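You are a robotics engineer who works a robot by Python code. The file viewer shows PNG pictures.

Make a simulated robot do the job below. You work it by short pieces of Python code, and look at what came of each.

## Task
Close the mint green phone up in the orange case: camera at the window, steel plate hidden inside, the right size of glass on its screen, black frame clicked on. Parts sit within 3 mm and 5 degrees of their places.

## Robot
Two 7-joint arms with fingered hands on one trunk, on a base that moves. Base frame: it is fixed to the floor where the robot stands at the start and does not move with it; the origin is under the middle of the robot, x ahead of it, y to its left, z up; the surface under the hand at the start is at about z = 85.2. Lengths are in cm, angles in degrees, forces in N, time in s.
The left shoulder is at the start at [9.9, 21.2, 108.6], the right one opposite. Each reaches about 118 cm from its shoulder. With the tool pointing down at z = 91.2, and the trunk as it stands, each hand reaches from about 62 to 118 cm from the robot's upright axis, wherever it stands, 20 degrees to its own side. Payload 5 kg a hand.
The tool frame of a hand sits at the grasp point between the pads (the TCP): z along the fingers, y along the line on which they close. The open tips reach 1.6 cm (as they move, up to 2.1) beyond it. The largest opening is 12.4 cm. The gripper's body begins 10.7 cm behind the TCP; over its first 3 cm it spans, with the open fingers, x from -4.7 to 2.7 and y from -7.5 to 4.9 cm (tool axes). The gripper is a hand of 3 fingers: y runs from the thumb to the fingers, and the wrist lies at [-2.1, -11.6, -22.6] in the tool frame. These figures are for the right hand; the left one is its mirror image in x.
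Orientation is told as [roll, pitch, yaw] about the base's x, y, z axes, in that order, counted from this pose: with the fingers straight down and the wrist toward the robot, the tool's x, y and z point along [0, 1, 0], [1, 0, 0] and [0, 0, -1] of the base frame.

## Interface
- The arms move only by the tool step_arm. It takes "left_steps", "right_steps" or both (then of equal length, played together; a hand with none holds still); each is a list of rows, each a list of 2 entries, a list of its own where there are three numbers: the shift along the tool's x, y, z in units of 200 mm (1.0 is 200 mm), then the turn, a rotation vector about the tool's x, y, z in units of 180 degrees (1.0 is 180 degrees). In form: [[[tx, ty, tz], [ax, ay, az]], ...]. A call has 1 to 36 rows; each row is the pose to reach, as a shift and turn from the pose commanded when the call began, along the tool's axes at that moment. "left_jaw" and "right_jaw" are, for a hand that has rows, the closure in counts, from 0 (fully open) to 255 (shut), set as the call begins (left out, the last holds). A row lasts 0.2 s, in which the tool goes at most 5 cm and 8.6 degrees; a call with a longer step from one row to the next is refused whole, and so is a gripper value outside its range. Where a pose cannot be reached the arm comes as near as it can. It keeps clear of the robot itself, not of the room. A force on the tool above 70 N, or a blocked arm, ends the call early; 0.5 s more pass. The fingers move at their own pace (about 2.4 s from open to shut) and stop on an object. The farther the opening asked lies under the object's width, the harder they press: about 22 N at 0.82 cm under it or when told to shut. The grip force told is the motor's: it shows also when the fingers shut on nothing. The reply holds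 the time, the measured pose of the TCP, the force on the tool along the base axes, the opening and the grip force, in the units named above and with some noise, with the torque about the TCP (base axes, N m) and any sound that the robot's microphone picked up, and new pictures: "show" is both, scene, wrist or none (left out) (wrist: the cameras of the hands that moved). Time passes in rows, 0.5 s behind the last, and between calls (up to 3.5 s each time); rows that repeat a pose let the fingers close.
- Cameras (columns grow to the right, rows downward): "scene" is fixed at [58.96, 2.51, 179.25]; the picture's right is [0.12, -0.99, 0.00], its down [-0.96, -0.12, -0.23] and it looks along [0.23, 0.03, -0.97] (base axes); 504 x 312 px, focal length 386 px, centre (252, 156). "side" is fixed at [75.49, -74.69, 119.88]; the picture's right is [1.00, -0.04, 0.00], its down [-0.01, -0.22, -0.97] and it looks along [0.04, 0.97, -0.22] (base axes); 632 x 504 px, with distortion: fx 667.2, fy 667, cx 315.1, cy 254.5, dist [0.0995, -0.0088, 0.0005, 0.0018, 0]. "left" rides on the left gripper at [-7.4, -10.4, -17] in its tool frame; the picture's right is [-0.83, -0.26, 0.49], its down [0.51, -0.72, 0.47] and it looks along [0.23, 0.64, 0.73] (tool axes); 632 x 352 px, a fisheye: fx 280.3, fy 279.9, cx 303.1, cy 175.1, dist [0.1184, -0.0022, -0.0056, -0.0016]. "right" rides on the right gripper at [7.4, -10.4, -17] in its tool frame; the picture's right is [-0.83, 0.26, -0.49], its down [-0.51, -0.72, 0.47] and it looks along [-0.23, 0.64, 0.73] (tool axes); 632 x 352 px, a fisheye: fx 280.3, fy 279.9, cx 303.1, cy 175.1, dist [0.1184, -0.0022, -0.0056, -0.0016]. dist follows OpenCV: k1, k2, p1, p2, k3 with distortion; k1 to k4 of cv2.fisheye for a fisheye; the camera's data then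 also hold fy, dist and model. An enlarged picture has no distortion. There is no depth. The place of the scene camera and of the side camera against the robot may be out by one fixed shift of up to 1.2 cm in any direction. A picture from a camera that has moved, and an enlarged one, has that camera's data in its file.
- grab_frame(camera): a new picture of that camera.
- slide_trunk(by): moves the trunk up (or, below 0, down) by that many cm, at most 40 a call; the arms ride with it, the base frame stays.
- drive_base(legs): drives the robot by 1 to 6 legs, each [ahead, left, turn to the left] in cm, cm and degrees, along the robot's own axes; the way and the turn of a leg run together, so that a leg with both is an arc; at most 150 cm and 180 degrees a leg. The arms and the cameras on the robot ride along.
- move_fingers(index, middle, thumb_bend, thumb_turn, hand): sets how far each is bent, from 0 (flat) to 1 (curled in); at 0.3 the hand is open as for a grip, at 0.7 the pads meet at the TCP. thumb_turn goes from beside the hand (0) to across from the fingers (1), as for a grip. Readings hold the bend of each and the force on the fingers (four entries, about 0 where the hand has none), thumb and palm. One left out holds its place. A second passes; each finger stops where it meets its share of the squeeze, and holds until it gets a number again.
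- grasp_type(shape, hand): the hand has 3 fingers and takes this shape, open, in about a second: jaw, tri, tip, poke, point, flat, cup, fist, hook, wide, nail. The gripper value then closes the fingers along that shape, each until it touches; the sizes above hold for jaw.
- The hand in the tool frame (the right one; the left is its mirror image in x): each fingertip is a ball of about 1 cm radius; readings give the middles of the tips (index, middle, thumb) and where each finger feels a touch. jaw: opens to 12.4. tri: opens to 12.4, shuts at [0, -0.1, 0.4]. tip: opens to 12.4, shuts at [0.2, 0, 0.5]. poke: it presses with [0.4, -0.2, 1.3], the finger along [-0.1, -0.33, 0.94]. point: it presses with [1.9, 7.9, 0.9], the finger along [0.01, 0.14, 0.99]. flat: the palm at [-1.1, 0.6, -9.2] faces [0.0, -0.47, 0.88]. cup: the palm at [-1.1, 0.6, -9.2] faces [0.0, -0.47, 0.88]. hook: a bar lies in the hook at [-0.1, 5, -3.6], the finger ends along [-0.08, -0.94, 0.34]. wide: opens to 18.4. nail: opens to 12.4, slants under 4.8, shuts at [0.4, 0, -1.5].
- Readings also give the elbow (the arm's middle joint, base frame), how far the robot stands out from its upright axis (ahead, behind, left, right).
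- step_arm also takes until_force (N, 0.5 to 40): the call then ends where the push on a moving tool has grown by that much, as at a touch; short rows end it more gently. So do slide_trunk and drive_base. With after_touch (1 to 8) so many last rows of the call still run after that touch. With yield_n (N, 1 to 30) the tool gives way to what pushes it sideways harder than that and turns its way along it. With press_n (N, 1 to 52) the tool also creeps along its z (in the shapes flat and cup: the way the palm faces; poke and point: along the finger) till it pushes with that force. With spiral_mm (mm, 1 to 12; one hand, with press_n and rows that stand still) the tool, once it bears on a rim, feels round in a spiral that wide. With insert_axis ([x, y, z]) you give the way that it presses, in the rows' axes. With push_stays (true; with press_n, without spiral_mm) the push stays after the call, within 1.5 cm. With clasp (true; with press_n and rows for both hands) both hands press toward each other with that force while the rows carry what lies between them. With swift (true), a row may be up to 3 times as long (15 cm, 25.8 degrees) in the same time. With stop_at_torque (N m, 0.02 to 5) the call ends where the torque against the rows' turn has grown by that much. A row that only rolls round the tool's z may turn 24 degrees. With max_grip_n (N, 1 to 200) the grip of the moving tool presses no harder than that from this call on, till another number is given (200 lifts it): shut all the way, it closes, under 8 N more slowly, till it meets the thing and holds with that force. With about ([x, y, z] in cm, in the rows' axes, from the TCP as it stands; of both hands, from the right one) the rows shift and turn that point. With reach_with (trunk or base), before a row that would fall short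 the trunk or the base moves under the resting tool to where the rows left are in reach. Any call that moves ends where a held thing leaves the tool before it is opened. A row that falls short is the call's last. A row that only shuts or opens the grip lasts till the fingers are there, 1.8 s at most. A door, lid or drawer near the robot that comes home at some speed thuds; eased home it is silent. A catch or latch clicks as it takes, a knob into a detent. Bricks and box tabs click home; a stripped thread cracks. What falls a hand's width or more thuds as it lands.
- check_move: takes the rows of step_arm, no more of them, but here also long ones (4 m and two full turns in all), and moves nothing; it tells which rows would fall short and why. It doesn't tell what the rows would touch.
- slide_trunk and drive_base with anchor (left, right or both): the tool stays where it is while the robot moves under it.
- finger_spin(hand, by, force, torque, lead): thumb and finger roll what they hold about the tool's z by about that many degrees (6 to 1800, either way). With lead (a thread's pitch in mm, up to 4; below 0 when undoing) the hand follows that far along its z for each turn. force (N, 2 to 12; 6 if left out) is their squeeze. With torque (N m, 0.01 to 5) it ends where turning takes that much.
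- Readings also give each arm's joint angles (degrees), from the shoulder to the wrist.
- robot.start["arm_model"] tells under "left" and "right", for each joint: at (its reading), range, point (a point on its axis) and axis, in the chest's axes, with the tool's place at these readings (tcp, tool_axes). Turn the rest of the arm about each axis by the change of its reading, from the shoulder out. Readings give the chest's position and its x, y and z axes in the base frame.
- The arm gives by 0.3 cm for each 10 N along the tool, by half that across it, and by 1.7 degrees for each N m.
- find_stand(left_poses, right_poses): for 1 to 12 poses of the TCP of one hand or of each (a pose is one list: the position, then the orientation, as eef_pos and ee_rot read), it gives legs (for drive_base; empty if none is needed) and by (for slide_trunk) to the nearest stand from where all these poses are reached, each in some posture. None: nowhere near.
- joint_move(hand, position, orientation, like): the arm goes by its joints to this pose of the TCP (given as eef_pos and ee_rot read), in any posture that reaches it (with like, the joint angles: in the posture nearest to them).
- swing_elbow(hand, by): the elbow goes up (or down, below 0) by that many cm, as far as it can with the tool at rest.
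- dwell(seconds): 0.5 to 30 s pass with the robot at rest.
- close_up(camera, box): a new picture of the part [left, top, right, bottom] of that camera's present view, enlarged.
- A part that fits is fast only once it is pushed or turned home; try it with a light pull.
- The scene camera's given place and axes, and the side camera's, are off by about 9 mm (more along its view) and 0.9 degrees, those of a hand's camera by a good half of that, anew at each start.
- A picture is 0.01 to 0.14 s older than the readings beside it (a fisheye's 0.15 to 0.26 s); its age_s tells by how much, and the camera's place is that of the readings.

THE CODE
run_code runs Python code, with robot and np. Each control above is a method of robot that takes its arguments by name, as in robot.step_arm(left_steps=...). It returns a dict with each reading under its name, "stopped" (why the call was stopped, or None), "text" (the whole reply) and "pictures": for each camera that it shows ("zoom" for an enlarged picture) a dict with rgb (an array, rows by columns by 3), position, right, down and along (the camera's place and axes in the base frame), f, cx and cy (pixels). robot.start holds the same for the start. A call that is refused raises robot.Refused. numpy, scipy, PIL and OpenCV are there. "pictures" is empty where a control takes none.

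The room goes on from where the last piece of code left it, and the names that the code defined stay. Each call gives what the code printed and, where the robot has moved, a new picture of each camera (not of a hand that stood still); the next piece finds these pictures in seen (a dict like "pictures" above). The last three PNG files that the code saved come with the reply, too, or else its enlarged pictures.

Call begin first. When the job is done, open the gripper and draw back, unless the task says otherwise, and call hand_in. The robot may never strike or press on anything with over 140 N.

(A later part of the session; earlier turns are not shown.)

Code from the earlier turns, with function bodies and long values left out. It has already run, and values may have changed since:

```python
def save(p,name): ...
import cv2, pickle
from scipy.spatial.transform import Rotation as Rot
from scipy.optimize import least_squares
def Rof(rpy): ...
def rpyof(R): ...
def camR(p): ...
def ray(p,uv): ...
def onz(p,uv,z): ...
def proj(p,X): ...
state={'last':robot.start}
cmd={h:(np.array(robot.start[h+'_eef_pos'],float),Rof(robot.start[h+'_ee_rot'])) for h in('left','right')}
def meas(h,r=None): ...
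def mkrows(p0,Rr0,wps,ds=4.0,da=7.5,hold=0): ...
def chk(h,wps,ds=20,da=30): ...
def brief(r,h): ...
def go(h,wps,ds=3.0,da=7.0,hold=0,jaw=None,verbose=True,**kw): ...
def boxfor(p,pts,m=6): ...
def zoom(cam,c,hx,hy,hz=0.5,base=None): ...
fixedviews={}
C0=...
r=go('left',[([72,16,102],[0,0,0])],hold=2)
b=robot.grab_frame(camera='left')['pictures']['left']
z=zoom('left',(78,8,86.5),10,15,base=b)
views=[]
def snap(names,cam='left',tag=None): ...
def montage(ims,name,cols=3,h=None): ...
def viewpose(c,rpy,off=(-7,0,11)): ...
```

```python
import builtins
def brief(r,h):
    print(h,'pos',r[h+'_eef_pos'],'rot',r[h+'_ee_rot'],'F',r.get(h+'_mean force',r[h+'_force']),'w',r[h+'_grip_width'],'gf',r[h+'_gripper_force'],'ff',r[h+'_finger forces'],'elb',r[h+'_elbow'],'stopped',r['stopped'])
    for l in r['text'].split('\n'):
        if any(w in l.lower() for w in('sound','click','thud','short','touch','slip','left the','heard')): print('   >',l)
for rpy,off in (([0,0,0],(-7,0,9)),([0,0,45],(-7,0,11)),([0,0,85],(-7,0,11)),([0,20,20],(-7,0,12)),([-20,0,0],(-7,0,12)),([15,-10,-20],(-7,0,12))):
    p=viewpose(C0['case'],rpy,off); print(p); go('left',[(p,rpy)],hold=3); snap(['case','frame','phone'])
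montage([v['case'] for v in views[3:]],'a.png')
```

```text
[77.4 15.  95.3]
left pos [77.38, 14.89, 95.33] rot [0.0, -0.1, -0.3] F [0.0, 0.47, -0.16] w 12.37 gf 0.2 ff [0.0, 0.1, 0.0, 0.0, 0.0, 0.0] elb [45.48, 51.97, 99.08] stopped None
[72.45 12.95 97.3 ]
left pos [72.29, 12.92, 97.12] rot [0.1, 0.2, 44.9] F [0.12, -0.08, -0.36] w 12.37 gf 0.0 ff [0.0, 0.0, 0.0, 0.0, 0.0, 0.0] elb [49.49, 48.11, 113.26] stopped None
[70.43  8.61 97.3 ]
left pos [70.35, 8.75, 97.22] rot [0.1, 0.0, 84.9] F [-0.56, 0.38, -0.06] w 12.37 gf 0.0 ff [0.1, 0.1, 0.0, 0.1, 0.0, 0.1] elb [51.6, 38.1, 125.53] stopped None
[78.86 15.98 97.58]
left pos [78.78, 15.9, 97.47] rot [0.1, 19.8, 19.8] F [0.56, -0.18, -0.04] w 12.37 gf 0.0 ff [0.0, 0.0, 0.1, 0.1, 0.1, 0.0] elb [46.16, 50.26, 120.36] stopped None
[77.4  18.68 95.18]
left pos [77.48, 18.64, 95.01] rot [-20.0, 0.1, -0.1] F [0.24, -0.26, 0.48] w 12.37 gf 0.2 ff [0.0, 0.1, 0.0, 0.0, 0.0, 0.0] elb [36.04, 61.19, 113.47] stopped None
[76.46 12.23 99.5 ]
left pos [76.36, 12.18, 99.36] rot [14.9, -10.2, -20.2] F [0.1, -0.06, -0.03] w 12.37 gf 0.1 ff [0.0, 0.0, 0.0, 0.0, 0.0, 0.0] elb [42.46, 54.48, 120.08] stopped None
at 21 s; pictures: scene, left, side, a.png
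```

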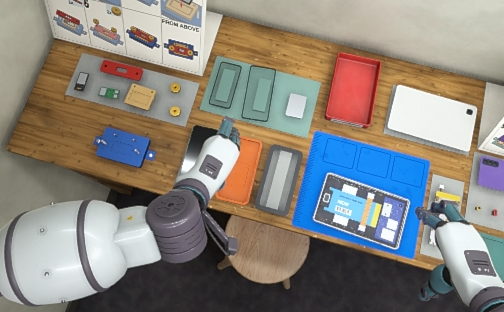

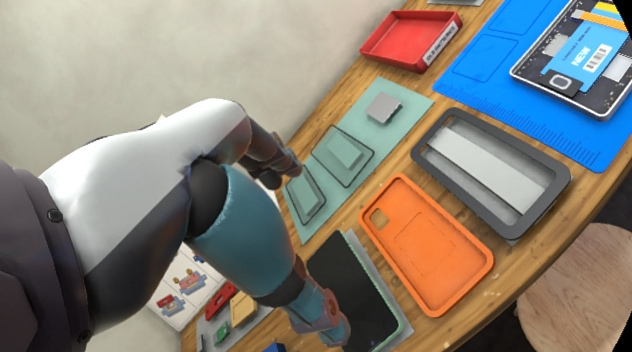

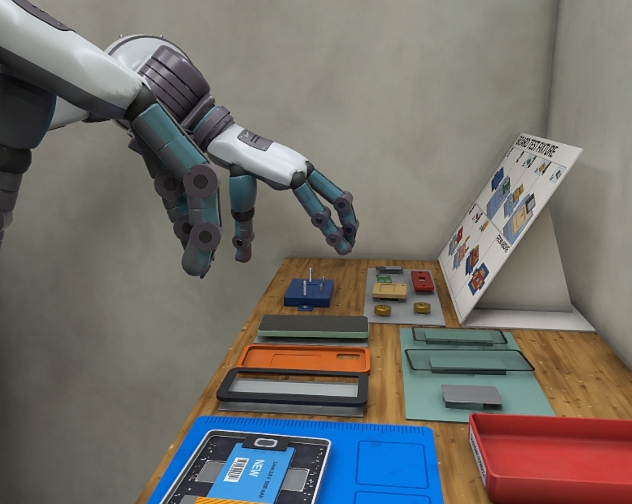

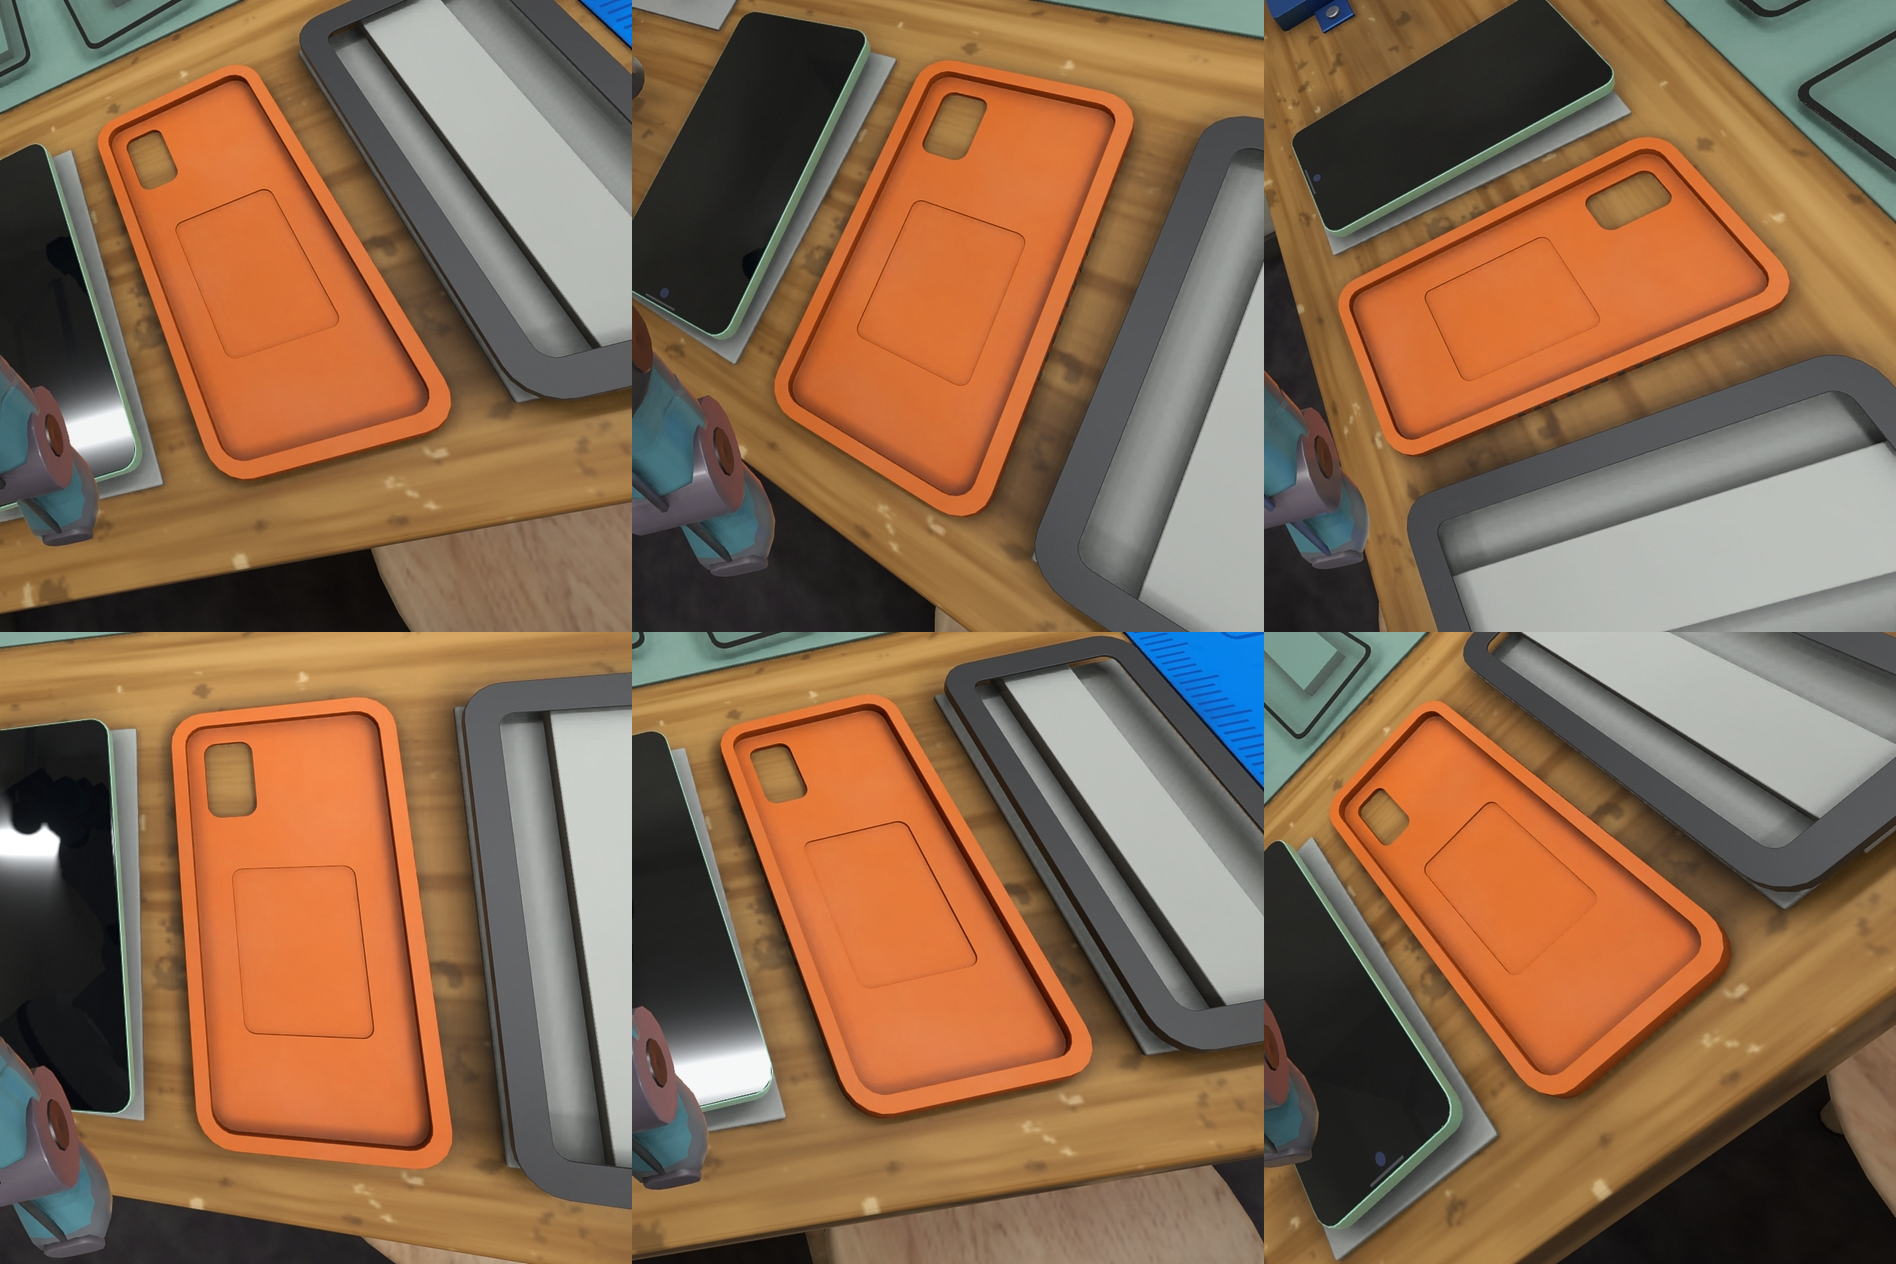

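```python
from scipy.ndimage import map_coordinates
def ortho(p,z,x0,x1,y0,y1,s=20,order=cv2.INTER_LINEAR):
    # picture up = +x, picture right = -y
    xs=x1-(np.arange(int((x1-x0)*s))+.5)/s; ys=y1-(np.arange(int((y1-y0)*s))+.5)/s
    X,Y=np.meshgrid(xs,ys,indexing='ij'); P=np.c_[X.ravel(),Y.ravel(),np.full(X.size,z)]
    uv=proj(p,P).reshape(X.shape+(2,)).astype(np.float32)-PIX
    im=cv2.remap(np.ascontiguousarray(p['rgb']),uv[...,0],uv[...,1],order)
    H,W=p['rgb'].shape[:2]; m=(uv[...,0]>2)&(uv[...,0]<W-3)&(uv[...,1]>2)&(uv[...,1]<H-3)
    return im,m
PIX=0.5
ext=(62,92,-12,28); S=20
def woodmask(im):
    hsv=cv2.cvtColor(im,cv2.COLOR_RGB2HSV); return (hsv[...,0]>=15)&(hsv[...,0]<=24)&(hsv[...,1]>70)&(hsv[...,2]>60)
ims=[]
for i,v in enumerate(views):
    for n in('case','frame','phone'):
        im,m=ortho(v[n],85.2,*ext,s=S); ims.append((i,n,im,m))
montage([x[2] for x in ims if x[1]=='case'],'a.png',h=0.7)
z=views[3]['case']; print(np.array2string(np.array(z['right']),precision=6), z['position'], z['f'],z['cx'],z['cy'])
for v in views:
    z=v['case']; p,R=z['tcp']; print(R.T@(z['position']-p), (R.T@camR(z))[:,2].round(4).tolist())
```

```text
[-0.2608 -0.8298 -0.4934] [ 66.92   7.6  112.25] 631.5 -16.2 120.3
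[ -7.36 -10.42 -17.02] [0.2304, 0.6411, 0.732]
[ -7.24 -10.32 -17.09] [0.2304, 0.6407, 0.7324]
[ -7.32 -10.4  -17.04] [0.2319, 0.6409, 0.7318]
[ -7.34 -10.39 -16.94] [0.2336, 0.6429, 0.7294]
[ -7.4  -10.34 -16.98] [0.2304, 0.642, 0.7313]
[ -7.39 -10.45 -16.92] [0.2293, 0.6413, 0.7323]
[ -7.35 -10.26 -17.11] [0.2308, 0.6417, 0.7314]
[ -7.3  -10.5  -17.14] [0.2317, 0.6417, 0.7311]
[ -7.27 -10.28 -16.99] [0.232, 0.6386, 0.7338]
at 21 s; pictures: a.png
```

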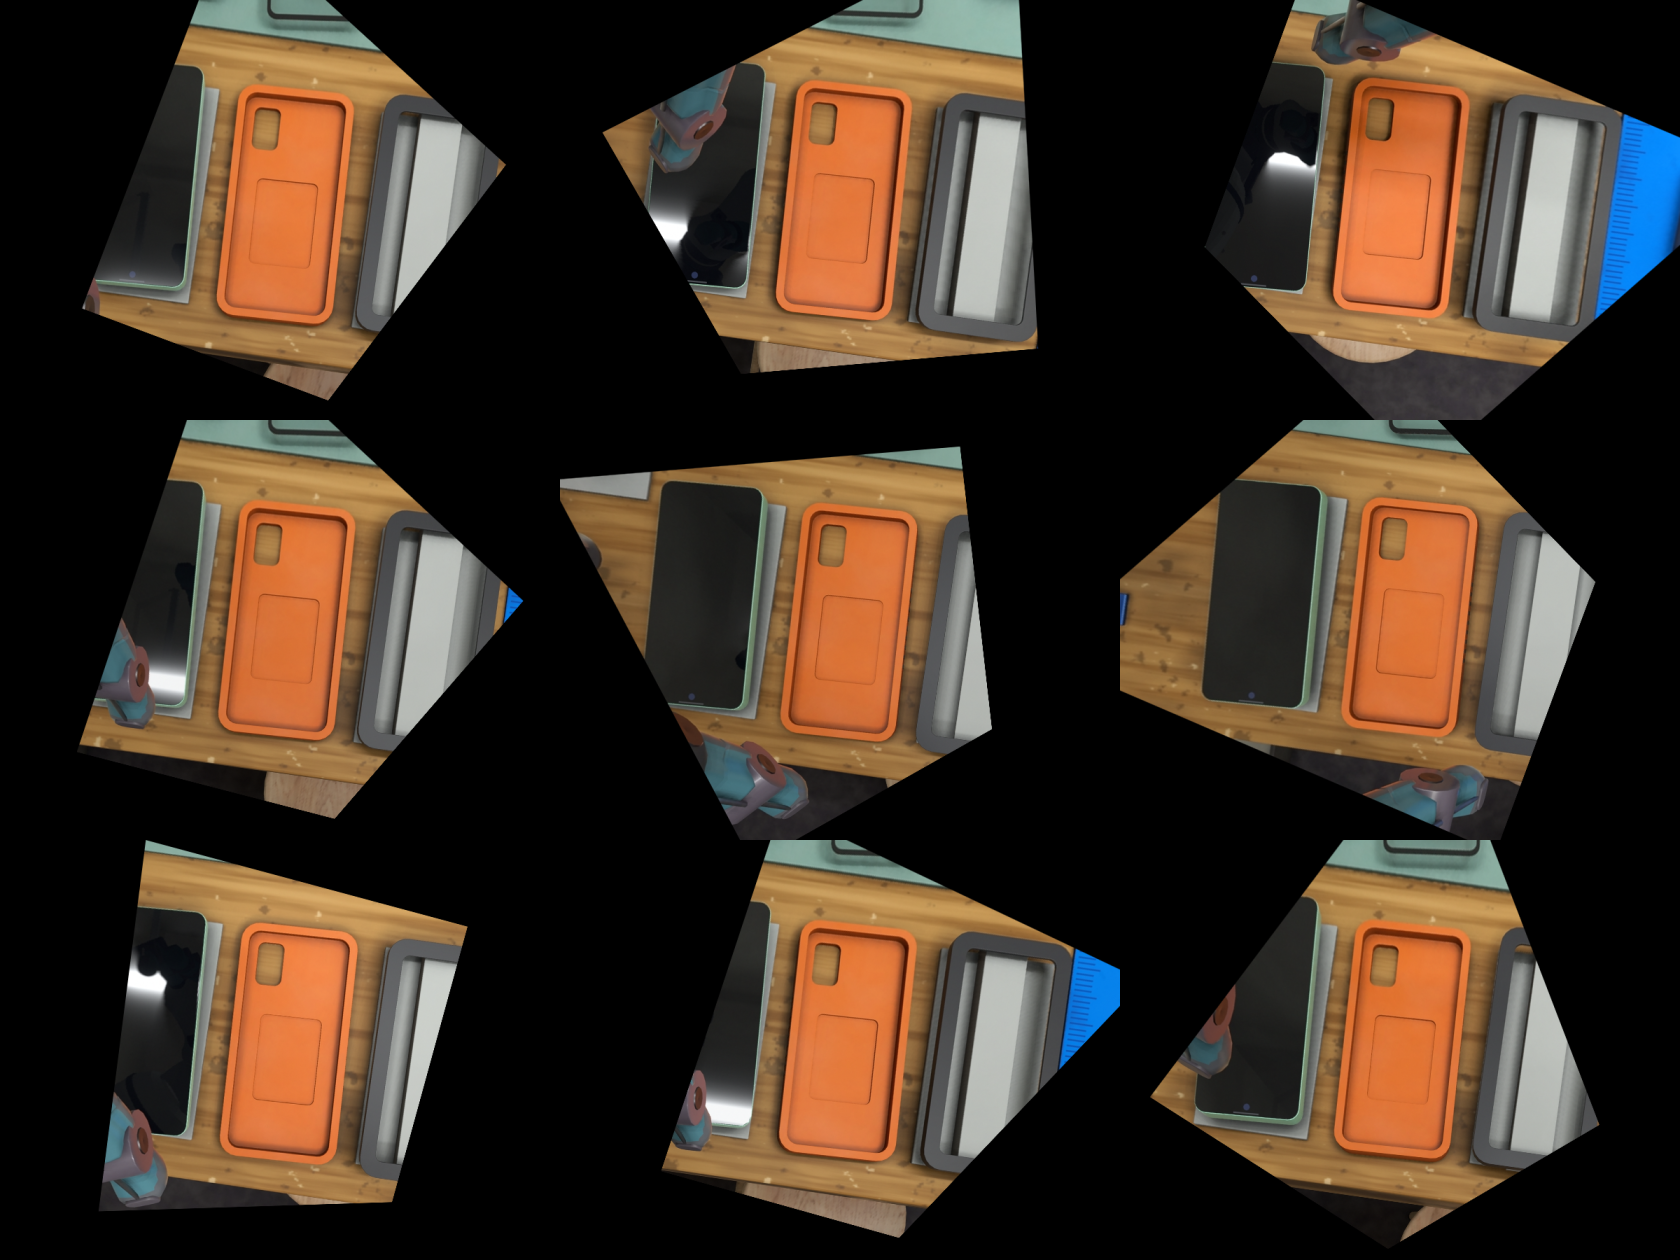

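```python
def corr_cam(p,th,dv=None):
    # th: [tx,ty,tz (cm), rx,ry,rz (deg)] in the camera's own axes
    q=dict(p); R=camR(p); t=np.array(th,float)+(0 if dv is None else dv)
    q['position']=np.array(p['position'])+R@t[:3]; R2=R@Rot.from_rotvec(np.radians(t[3:])).as_matrix()
    q['right'],q['down'],q['along']=R2.T; return q
def rays(p,uv):
    d=np.c_[(uv[:,0]-p['cx'])/p['f'],(uv[:,1]-p['cy'])/p.get('fy',p['f']),np.ones(len(uv))]@camR(p).T
    return d/np.linalg.norm(d,axis=1)[:,None]
def onzs(p,uv,z):
    d=rays(p,uv); o=np.array(p['position']); return o+d*((z-o[2])/d[:,2])[:,None]
def hp(im):
    g=cv2.cvtColor(im,cv2.COLOR_RGB2GRAY).astype(np.float32); return cv2.GaussianBlur(g,(0,0),1.2)-cv2.GaussianBlur(g,(0,0),7)
def match(items,z,ext,S,search=30,hw=13,thr=0.8,maskf=woodmask):
    # items: list of (group, pinhole picture (with best camera), original picture)
    O=[]
    for g,p in items:
        im,m=ortho(p,z,*ext,s=S); w=(maskf(im)&m).astype(np.uint8)
        w=cv2.morphologyEx(w,cv2.MORPH_CLOSE,np.ones((5,5),np.uint8)); w=cv2.erode(w,np.ones((2*hw+3,2*hw+3),np.uint8))
        O.append((hp(im),w))
    M=[]
    for a in range(len(items)):
        pts=cv2.goodFeaturesToTrack(O[a][0],40,0.08,12,mask=O[a][1],blockSize=9)
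        if pts is None: continue
        for b in range(len(items)):
            if items[a][0]>=items[b][0]: continue
            for c,r in pts[:,0].astype(int):
                k=hw+search
                if r<k or c<k or r+k>=O[b][0].shape[0] or c+k>=O[b][0].shape[1]: continue
                T=O[a][0][r-hw:r+hw+1,c-hw:c+hw+1]; Sx=O[b][0][r-k:r+k+1,c-k:c+k+1]
                cc=cv2.matchTemplate(Sx,T,cv2.TM_CCOEFF_NORMED); _,mx,_,(j,i)=cv2.minMaxLoc(cc)
                if mx<thr or min(i,j)<1 or max(i,j)>=cc.shape[0]-1: continue
                di=0.5*(cc[i-1,j]-cc[i+1,j])/(cc[i-1,j]-2*mx+cc[i+1,j]); dj=0.5*(cc[i,j-1]-cc[i,j+1])/(cc[i,j-1]-2*mx+cc[i,j+1])
                r2,c2=r+i+di-search,c+j+dj-search
                if not O[b][1][int(r2),int(c2)]: continue
                A=[ext[1]-(r+.5)/S,ext[3]-(c+.5)/S,z]; B=[ext[1]-(r2+.5)/S,ext[3]-(c2+.5)/S,z]
                M.append((a,b,*proj(items[a][1],A)[0],*proj(items[b][1],B)[0]))
    return np.array(M)
raw=[(i,v[n]) for i,v in enumerate(views) for n in('case','frame','phone')]
ext=(62,95,-14,32)
M=match(raw,85.2,ext,20); print(M.shape)
NV=len(views)
def resid(x,M,raw,w=1):
    th=x[:6]; zt=x[6]; dv=x[7:].reshape(-1,6)
    A=np.zeros((len(M),3)); B=A.copy()
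    for k,(g,p) in enumerate(raw):
        q=corr_cam(p,th,dv[g])
        m=M[:,0]==k
        if m.any(): A[m]=onzs(q,M[m,2:4],zt)
        m=M[:,1]==k
        if m.any(): B[m]=onzs(q,M[m,4:6],zt)
    return np.r_[((A-B)[:,:2]/0.04).ravel()*w,(dv/np.array([.04,.04,.04,.08,.08,.08])).ravel(),th/0.5]
x0=np.r_[np.zeros(6),85.2,np.zeros(6*NV)]
s=least_squares(resid,x0,args=(M,raw),loss='soft_l1'); 
e=np.linalg.norm(resid(s.x,M,raw)[:2*len(M)].reshape(-1,2)*0.04,axis=1); print(np.percentile(e,[25,50,75,90]))
M2=M[e<0.1]; s=least_squares(resid,s.x,args=(M2,raw,0.4))
print(len(M2),s.x[:7]); print(s.x[7:].reshape(-1,6)); print(np.sqrt(np.diag(np.linalg.inv(s.jac.T@s.jac)))[:7])
e=np.linalg.norm(resid(s.x,M2,raw)[:2*len(M2)].reshape(-1,2)*0.04,axis=1); print(np.percentile(e,[25,50,75,90]))
```

```text
(802, 6)
[0. 0. 0. 0.]
796 [ 0.04  0.01  0.1   0.57 -0.48 -0.21 84.98]
[[ 0.09 -0.1   0.18 -0.02 -0.04 -0.05]
 [ 0.02  0.05 -0.03  0.01  0.05  0.11]
 [-0.02 -0.01 -0.02  0.03  0.   -0.06]
 [-0.03  0.05 -0.03 -0.05  0.03  0.14]
 [-0.05 -0.06 -0.05  0.11 -0.02 -0.08]
 [-0.05 -0.02 -0.07  0.05 -0.11  0.01]
 [-0.02  0.03  0.02 -0.04 -0.08 -0.01]
 [ 0.05  0.04  0.05 -0.05  0.09  0.  ]
 [ 0.02  0.02 -0.03 -0.02  0.07 -0.07]]
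[0.09 0.06 0.17 0.1  0.1  0.13 0.1 ]
[0.02 0.02 0.04 0.05]
at 21 s; pictures: none, as the robot has not moved
```

```python
def resid(x,M,raw,w=1):
    th=x[:6]; zt=x[6]; dv=x[7:].reshape(-1,6)
    A=np.zeros((len(M),3)); B=A.copy(); h=np.zeros(len(M))
    for k,(g,p) in enumerate(raw):
        q=corr_cam(p,th,dv[g])
        m=M[:,0]==k
        if m.any(): A[m]=onzs(q,M[m,2:4],zt); h[m]+=q['position'][2]-zt
        m=M[:,1]==k
        if m.any(): B[m]=onzs(q,M[m,4:6],zt); h[m]+=q['position'][2]-zt
    return np.r_[((A-B)[:,:2]/0.04*(58/h)[:,None]).ravel()*w,(dv/np.array([.04,.04,.04,.08,.08,.08])).ravel(),th/0.5]
x=s.x.copy()
for it in range(2):
    items=[(g,corr_cam(p,x[:6],x[7:].reshape(-1,6)[g])) for g,p in raw]
    M=match(items,x[6],ext,20,search=5,thr=0.8)
    e=np.linalg.norm(resid(x,M,raw)[:2*len(M)].reshape(-1,2)*0.04,axis=1); M2=M[e<0.07]
    s=least_squares(resid,x,args=(M2,raw,1.0)); x=s.x
    e=np.linalg.norm(resid(x,M2,raw)[:2*len(M2)].reshape(-1,2)*0.04,axis=1); print(len(M),len(M2),np.percentile(e,[25,50,75,90])*10)
    print(x[:7]); print(np.sqrt(np.diag(np.linalg.inv(s.jac.T@s.jac)))[:7])
print(x[7:].reshape(-1,6))
TH={'left':x[:6].copy()}; ZT=x[6]; DV=x[7:].reshape(-1,6).copy()
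```

```text
823 780 [0.06 0.1  0.17 0.26]
[-0.43 -0.17 -0.93  0.66 -0.35 -0.17 84.91]
[0.08 0.06 0.16 0.07 0.07 0.09 0.08]
924 878 [0.04 0.08 0.15 0.25]
[-0.44 -0.16 -0.93  0.67 -0.34 -0.15 84.9 ]
[0.08 0.05 0.16 0.07 0.07 0.09 0.08]
[[ 0.07 -0.02  0.02 -0.01 -0.1   0.01]
 [ 0.01  0.03 -0.02  0.    0.06  0.09]
 [-0.02 -0.01 -0.    0.06 -0.   -0.05]
 [-0.    0.07  0.06 -0.07  0.04  0.12]
 [-0.05 -0.1  -0.04  0.06  0.01 -0.08]
 [-0.04 -0.02 -0.09  0.04 -0.12 -0.03]
 [-0.03  0.02  0.05  0.01 -0.05 -0.01]
 [ 0.06  0.01  0.07 -0.06  0.08  0.03]
 [ 0.01  0.   -0.05 -0.01  0.06 -0.09]]
at 21 s; pictures: none, as the robot has not moved
```

```python
def inview(b,c,m=15):
    uv=proj(b,np.array(c,float))[0]; return 335<uv[0]<620 and m<uv[1]<352-m
def snap(names=None,cam='left',tag=None):
    b=robot.grab_frame(camera=cam)['pictures'][cam]; b['tcp']=meas(cam); b['cmd']=cmd[cam]; b['cam']=cam
    v={'full':b,'tag':tag}
    if names is None: names=[n for n in C0 if inview(b,C0[n])]
    for n in names:
        c=C0[n]; v[n]=zoom(cam,c,4.5 if n=='plate' else 9.5,3.5 if n=='plate' else 5.3,0.8,base=b)
    views.append(v); print(len(views)-1,names); return v
for p,rpy in (([70,27,97],[0,0,0]),([68,24,112],[0,0,0]),([70,6,96],[0,0,0]),([84,14,104],[0,0,0]),([92,14,96],[0,0,0]),([93,2,95],[0,0,0])):
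    go('left',[(p,rpy)],hold=3); snap()
montage([views[-1]['plate'],views[-2]['gb'],views[-2]['plate']],'a.png')
```

```text
left pos [70.06, 26.91, 96.85] rot [-0.1, 0.0, -0.3] F [-0.54, 0.35, 0.09] w 12.37 gf 0.0 ff [0.0, 0.0, 0.0, 0.0, 0.0, 0.0] elb [30.64, 63.87, 115.89] stopped None
9 ['phone', 'case', 'frame', 'gb', 'gs', 'plate']
left pos [68.05, 24.04, 111.81] rot [-0.1, 0.0, -0.3] F [-0.08, -0.2, 0.04] w 12.37 gf 0.0 ff [0.0, 0.1, 0.1, 0.0, 0.0, 0.0] elb [33.68, 61.17, 120.36] stopped None
10 ['phone', 'case', 'frame', 'gb', 'gs', 'plate']
left pos [69.86, 5.88, 95.75] rot [0.1, 0.0, -0.2] F [0.14, -0.11, -0.2] w 12.37 gf 0.0 ff [0.0, 0.0, 0.1, 0.0, 0.0, 0.0] elb [46.73, 51.16, 117.56] stopped None
11 ['frame', 'plate']
left pos [84.01, 14.07, 103.81] rot [0.1, 0.0, -0.2] F [0.37, -0.06, 0.1] w 12.37 gf 0.1 ff [0.1, 0.1, 0.1, 0.1, 0.0, 0.1] elb [46.01, 51.16, 118.91] stopped None
12 ['phone', 'case', 'frame', 'gb', 'plate']
left pos [91.96, 14.0, 95.83] rot [0.1, 0.0, -0.2] F [0.5, -0.17, -0.34] w 12.38 gf 0.1 ff [0.0, 0.0, 0.1, 0.0, 0.0, 0.1] elb [49.28, 47.59, 115.56] stopped None
13 ['frame', 'gb', 'plate']
left pos [92.81, 1.95, 94.79] rot [0.1, 0.0, -0.2] F [-0.06, -0.14, 0.08] w 12.38 gf 0.0 ff [0.0, 0.0, 0.0, 0.0, 0.0, 0.1] elb [54.09, 38.69, 115.25] stopped None
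14 ['plate']
at 33 s; pictures: scene, left, side, a.png
```

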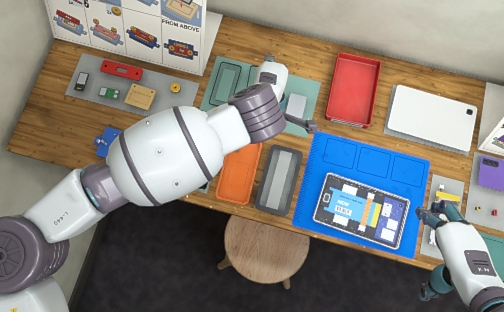

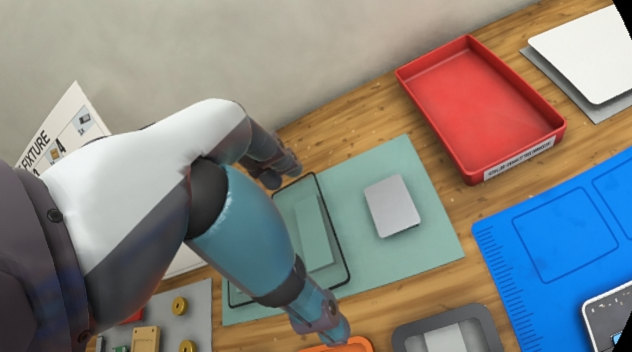

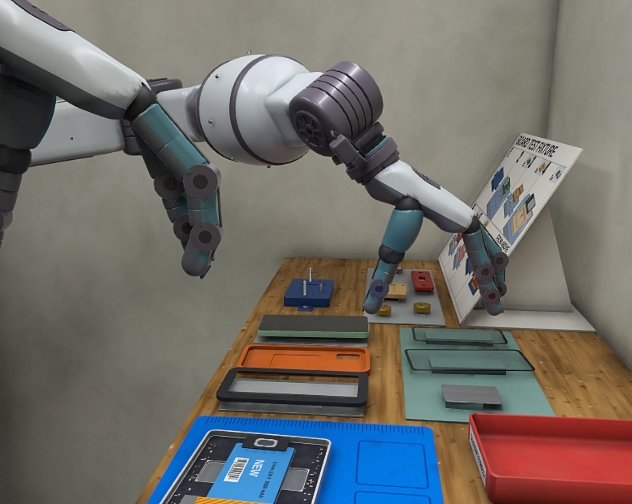

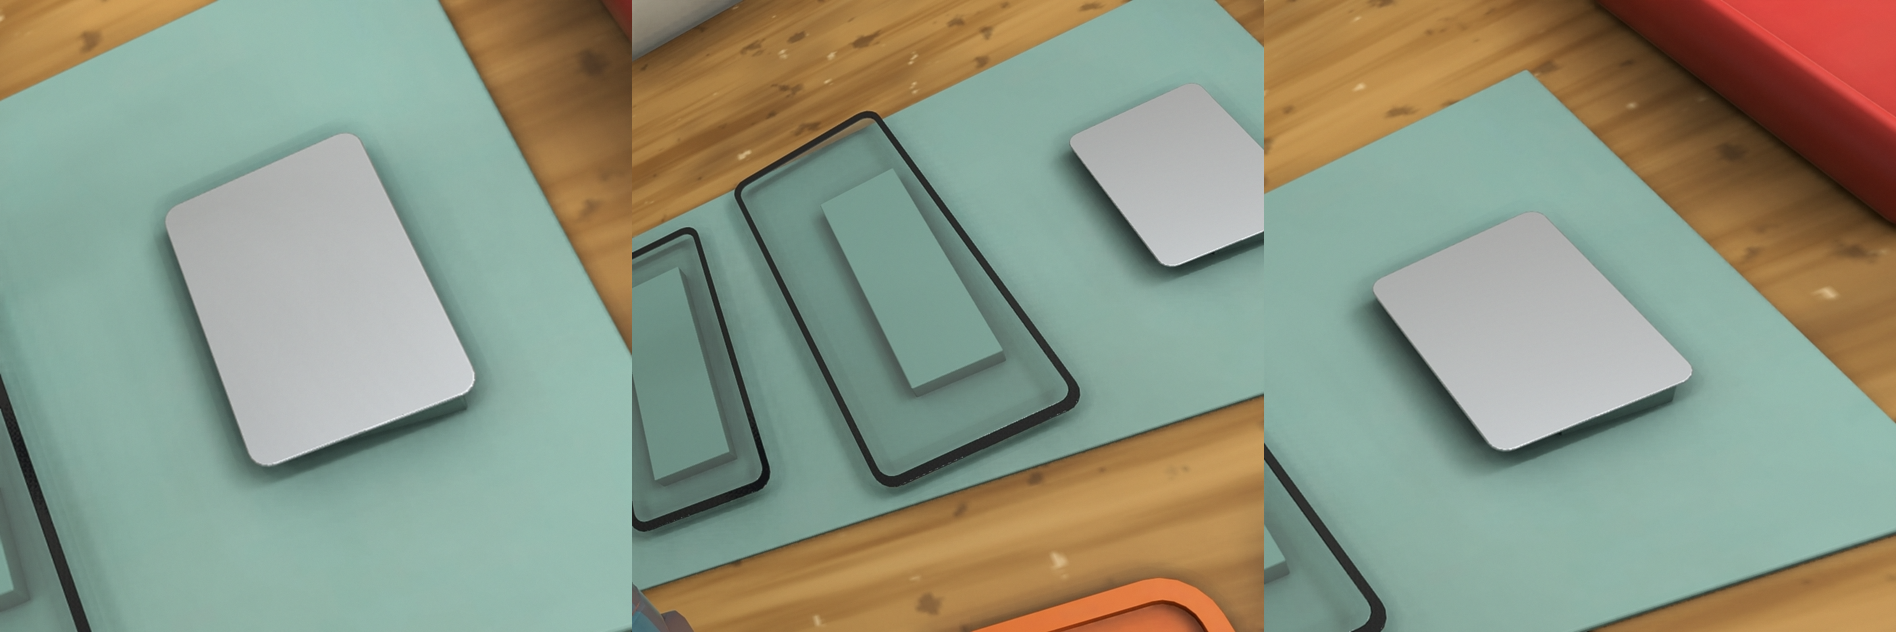

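```python
for p,rpy in (([98,3,99],[0,0,-50]),([92,-2,97],[0,0,50])):
    go('left',[(p,rpy)],hold=3); snap(['plate','gb'])
raw=[(i,v[n]) for i,v in enumerate(views) for n in C0 if n in v]
NV=len(views); ext=(62,112,-18,32)
x=np.r_[TH['left']*np.array([.5,.5,.5,1,1,1]),ZT,np.zeros(6*NV)]
for it,(se,tol) in enumerate(((16,0.8),(5,0.08))):
    items=[(g,corr_cam(p,x[:6],x[7:].reshape(-1,6)[g])) for g,p in raw]
    M=match(items,x[6],ext,20,search=se,thr=0.87)
    if len(M)>2500: M=M[np.random.permutation(len(M))[:2500]]
    e=np.linalg.norm(resid(x,M,raw)[:2*len(M)].reshape(-1,2)*0.04,axis=1); M2=M[e<tol]
    s=least_squares(resid,x,args=(M2,raw,1.0),loss='soft_l1',max_nfev=15); x=s.x
    e=np.linalg.norm(resid(x,M2,raw)[:2*len(M2)].reshape(-1,2)*0.04,axis=1); print(len(M),len(M2),np.percentile(e,[25,50,75,90])*10)
    print(x[:7]); print(np.sqrt(np.diag(np.linalg.inv(s.jac.T@s.jac)))[:7])
print(x[7:].reshape(-1,6))
TH={'left':x[:6].copy()}; ZT=x[6]; DV=x[7:].reshape(-1,6).copy()
```

```text
left pos [97.9, 2.97, 98.9] rot [0.2, -0.1, -50.2] F [-0.54, 0.22, -0.14] w 12.38 gf 0.1 ff [0.0, 0.0, 0.0, 0.1, 0.1, 0.1] elb [55.33, 36.46, 112.51] stopped None
15 ['plate', 'gb']
left pos [91.92, -2.09, 96.94] rot [0.1, -0.2, 50.0] F [-0.4, 0.17, 0.2] w 12.38 gf 0.0 ff [0.0, 0.0, 0.0, 0.0, 0.1, 0.0] elb [56.49, 25.78, 119.3] stopped None
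16 ['plate', 'gb']
2500 2500 [0.06 0.1  0.16 0.27]
[-0.33 -0.1  -0.64  0.64 -0.34 -0.23 84.97]
[0.06 0.06 0.1  0.05 0.05 0.07 0.12]
2500 2477 [0.05 0.08 0.14 0.25]
[-0.33 -0.1  -0.63  0.65 -0.33 -0.21 84.96]
[0.07 0.06 0.1  0.05 0.05 0.07 0.12]
[[ 0.12 -0.07  0.12 -0.03 -0.13  0.03]
 [ 0.03  0.02 -0.    0.    0.03  0.11]
 [-0.02 -0.01  0.03  0.07 -0.01 -0.04]
 [ 0.    0.05  0.06 -0.08  0.02  0.13]
 [-0.03 -0.17 -0.02 -0.02 -0.01 -0.04]
 [-0.02 -0.03 -0.09  0.03 -0.14 -0.01]
 [-0.03  0.02  0.07 -0.01 -0.03 -0.01]
 [ 0.1   0.    0.09 -0.05  0.05  0.05]
 [ 0.04 -0.01 -0.01 -0.02  0.01 -0.07]
 [-0.04  0.01 -0.03  0.05 -0.02 -0.05]
 [ 0.05  0.02 -0.   -0.05 -0.02 -0.05]
 [-0.05  0.1  -0.1   0.02  0.04  0.03]
 [-0.06 -0.03  0.03  0.07  0.   -0.03]
 [ 0.03 -0.01 -0.1   0.1   0.04 -0.04]
 [ 0.    0.   -0.   -0.    0.    0.  ]
 [-0.04  0.   -0.09 -0.02 -0.04  0.04]
 [ 0.03  0.    0.01 -0.03  0.16 -0.  ]]
at 39 s; pictures: scene, left, side, 183_zoom.png, 186_zoom.png, 187_zoom.png
```

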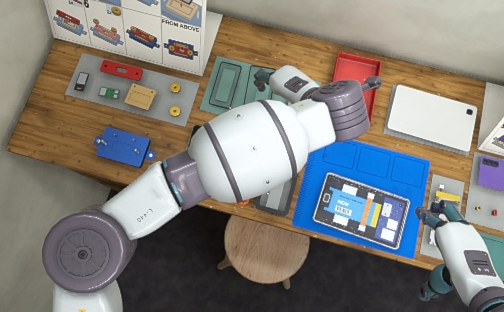

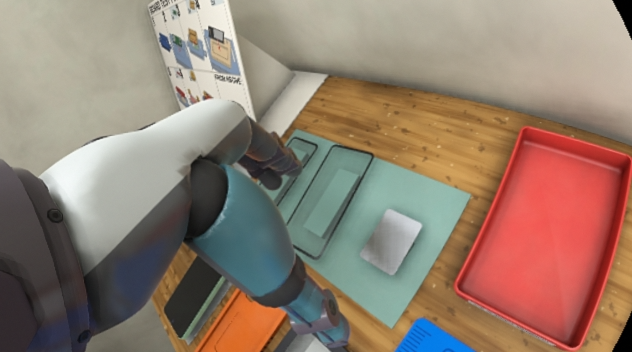

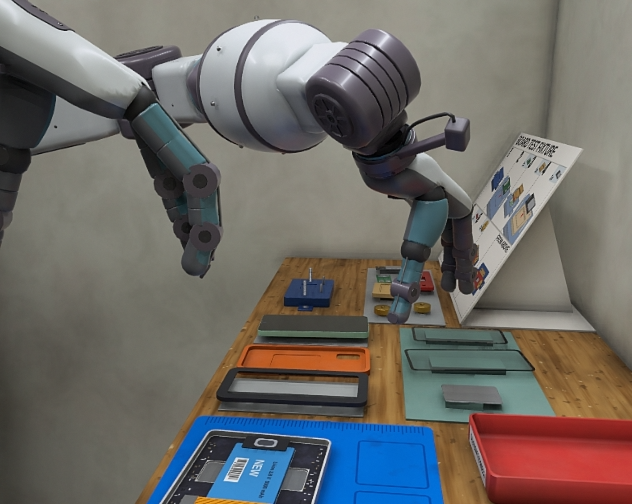

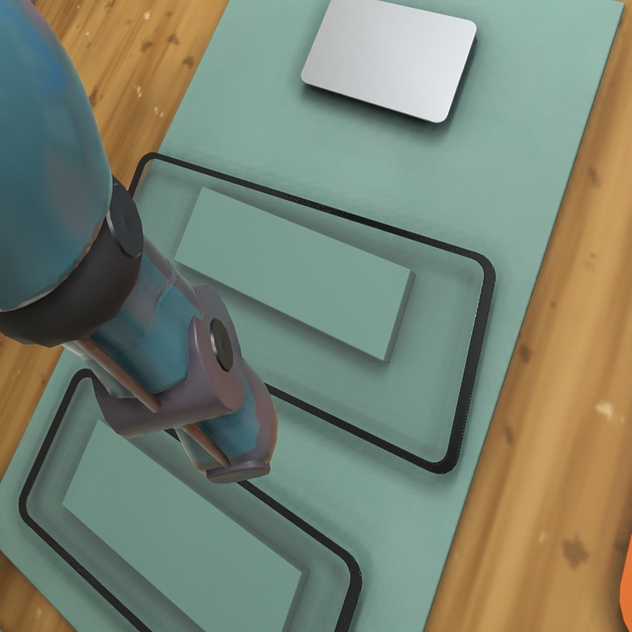

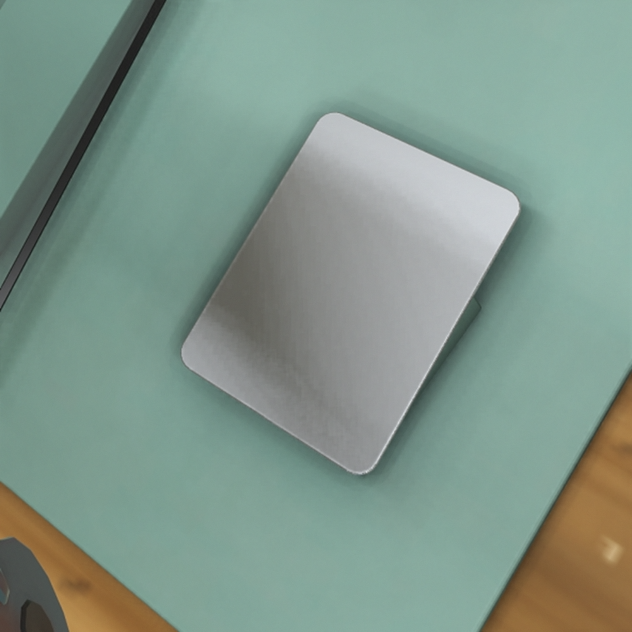

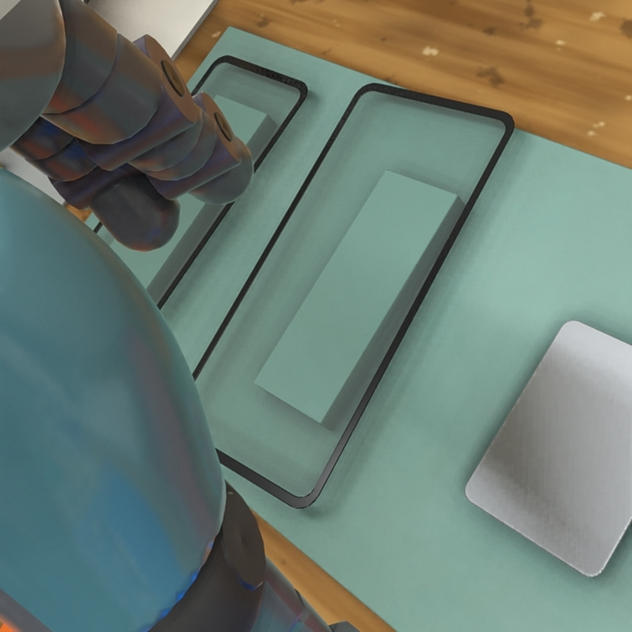

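```python
def V(i,n):
    p=views[i][n]; c=p.get('cam','left')
    return corr_cam(p,TH[c],DV[i] if i<len(DV) else None)
def rrect(par,n_per=14,corners=True):
    cx,cy,z,yaw,L,W,r=par; P=[];N=[]
    for sx in(1,-1):
        t=np.linspace(-1,1,max(3,int(n_per*0.6)))*(W/2-r)*0.97; P+=[(sx*L/2,a) for a in t]; N+=[(sx,0)]*len(t)
        t=np.linspace(-1,1,n_per)*(L/2-r)*0.98; P+=[(a,sx*W/2) for a in t]; N+=[(0,sx)]*len(t)
    if corners:
        for sx in(1,-1):
            for sy in(1,-1):
                for a in np.radians([25,45,65]):
                    P.append((sx*(L/2-r+r*np.cos(a)),sy*(W/2-r+r*np.sin(a)))); N.append((sx*np.cos(a),sy*np.sin(a)))
    c,s_=np.cos(np.radians(yaw)),np.sin(np.radians(yaw)); Rm=np.array([[c,-s_],[s_,c]])
    P=np.array(P)@Rm.T+[cx,cy]; N=np.array(N,float)@Rm.T
    return np.c_[P,np.full(len(P),z)],np.c_[N,np.zeros(len(N))]
def outline(par):
    cx,cy,z,yaw,L,W,r=par; P=[]
    for k,(sx,sy) in enumerate(((1,1),(-1,1),(-1,-1),(1,-1))):
        for a in np.radians(np.linspace(0,90,8)+90*k): P.append((sx*(L/2-r)+r*np.cos(a),sy*(W/2-r)+r*np.sin(a)))
    c,s_=np.cos(np.radians(yaw)),np.sin(np.radians(yaw)); P=np.array(P)@np.array([[c,-s_],[s_,c]]).T+[cx,cy]
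    return np.c_[P,np.full(len(P),z)]
def draw(p,pars,col=(255,0,255),im=None):
    im=np.ascontiguousarray(p['rgb']).copy() if im is None else im
    for par in pars:
        P=outline(par) if np.ndim(par)==1 else par
        uv=proj(p,P)-PIX; cv2.polylines(im,[np.round(uv*16).astype(np.int32)],True,col,1,cv2.LINE_AA,4)
    return im
def edges(p,P,N,win,use,minc=4,feat=None):
    uv=proj(p,P); T=np.cross(N,[0,0,1.]); t=proj(p,P+0.02*T)-uv; t/=np.linalg.norm(t,axis=1)[:,None]
    n=np.c_[-t[:,1],t[:,0]]; d=proj(p,P+0.02*N)-uv; sg=np.sign((n*d).sum(1)); n*=sg[:,None]; sc=np.abs((n*d).sum(1))/0.02
    im=p['rgb'].astype(np.float32) if feat is None else feat(p['rgb'].astype(np.float32)); H,W=im.shape[:2]; out=[]
    for k in range(len(P)):
        if not use[k]: continue
        w=max(2.0,win*sc[k])
        if not(w+4<uv[k,0]<W-w-4 and w+4<uv[k,1]<H-w-4): continue
        s=np.arange(-w-1.5,w+1.51,0.25); prof=0
        for o in(-2,-1,0,1,2):
            q=uv[k]-PIX+s[:,None]*n[k]+o*t[k]
            prof=prof+np.array([map_coordinates(im[...,c],[q[:,1],q[:,0]],order=1) for c in range(im.shape[2])]).T/5
        g=(prof[6:]-prof[:-6])/1.5; g=np.linalg.norm(g,axis=1) if feat is None else g[:,0]; ss=s[3:-3]
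        j=np.argmax(g)
        if g[j]<minc or j<2 or j>len(g)-3: continue
        a,b=max(0,j-3),min(len(g),j+4); ww=np.clip(g[a:b]-0.6*g[j],0,None); sj=(ss[a:b]*ww).sum()/ww.sum()
        out.append((k,*(uv[k]+sj*n[k]),*n[k],sc[k]))
    return np.array(out).reshape(-1,6)
def fitrr(par,pics,free=(0,1,2,3,4,5,6),wins=(0.4,0.25,0.12,0.08),mode='all',feat=None,minc=4,n_per=20,verbose=True,mask=None):
    par=np.array(par,float); free=list(free)
    for win in wins:
        P,N=rrect(par,n_per); E=[]
        for p in pics:
            facing=((np.array(p['position'])-P)*N).sum(1)>0
            use={'all':np.ones(len(P),bool),'away':~facing,'facing':facing}[mode]
            if mask is not None: use=use&mask(p,P,N)
            E.append(edges(p,P,N,win,use,minc,feat))
        def f(x):
            q=par.copy(); q[free]=x; P,_=rrect(q,n_per)
            return np.concatenate([((proj(p,P[e[:,0].astype(int)])-e[:,1:3])*e[:,3:5]).sum(1)/np.maximum(e[:,5],15) for p,e in zip(pics,E) if len(e)])
        s=least_squares(f,par[free],loss='cauchy',f_scale=win/5); par[free]=s.x
    if verbose: print(np.round(par,2).tolist(),'n',len(s.fun),'med res mm',round(10*np.median(np.abs(s.fun)),3))
    return par
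def P_(n,idx=None): return [V(i,n) for i in (idx or range(len(views))) if n in views[i]]
orange=lambda im:(im[...,0:1]-im[...,1:2])
F={}
F['case_out']=fitrr([77.2,8,86.0,-5.5,16.8,8.4,1.2],P_('case'),wins=(0.7,0.4,0.25,0.12,0.08),feat=lambda im:-orange(im),mode='away')
montage([draw(V(i,'case'),[F['case_out']]) for i in(2,3,5,6,7,8)],'a.png')
```

```text
[77.87, 7.61, 85.8, -6.14, 16.78, 8.39, 1.35] n 648 med res mm 0.011
at 39 s; pictures: a.png
```

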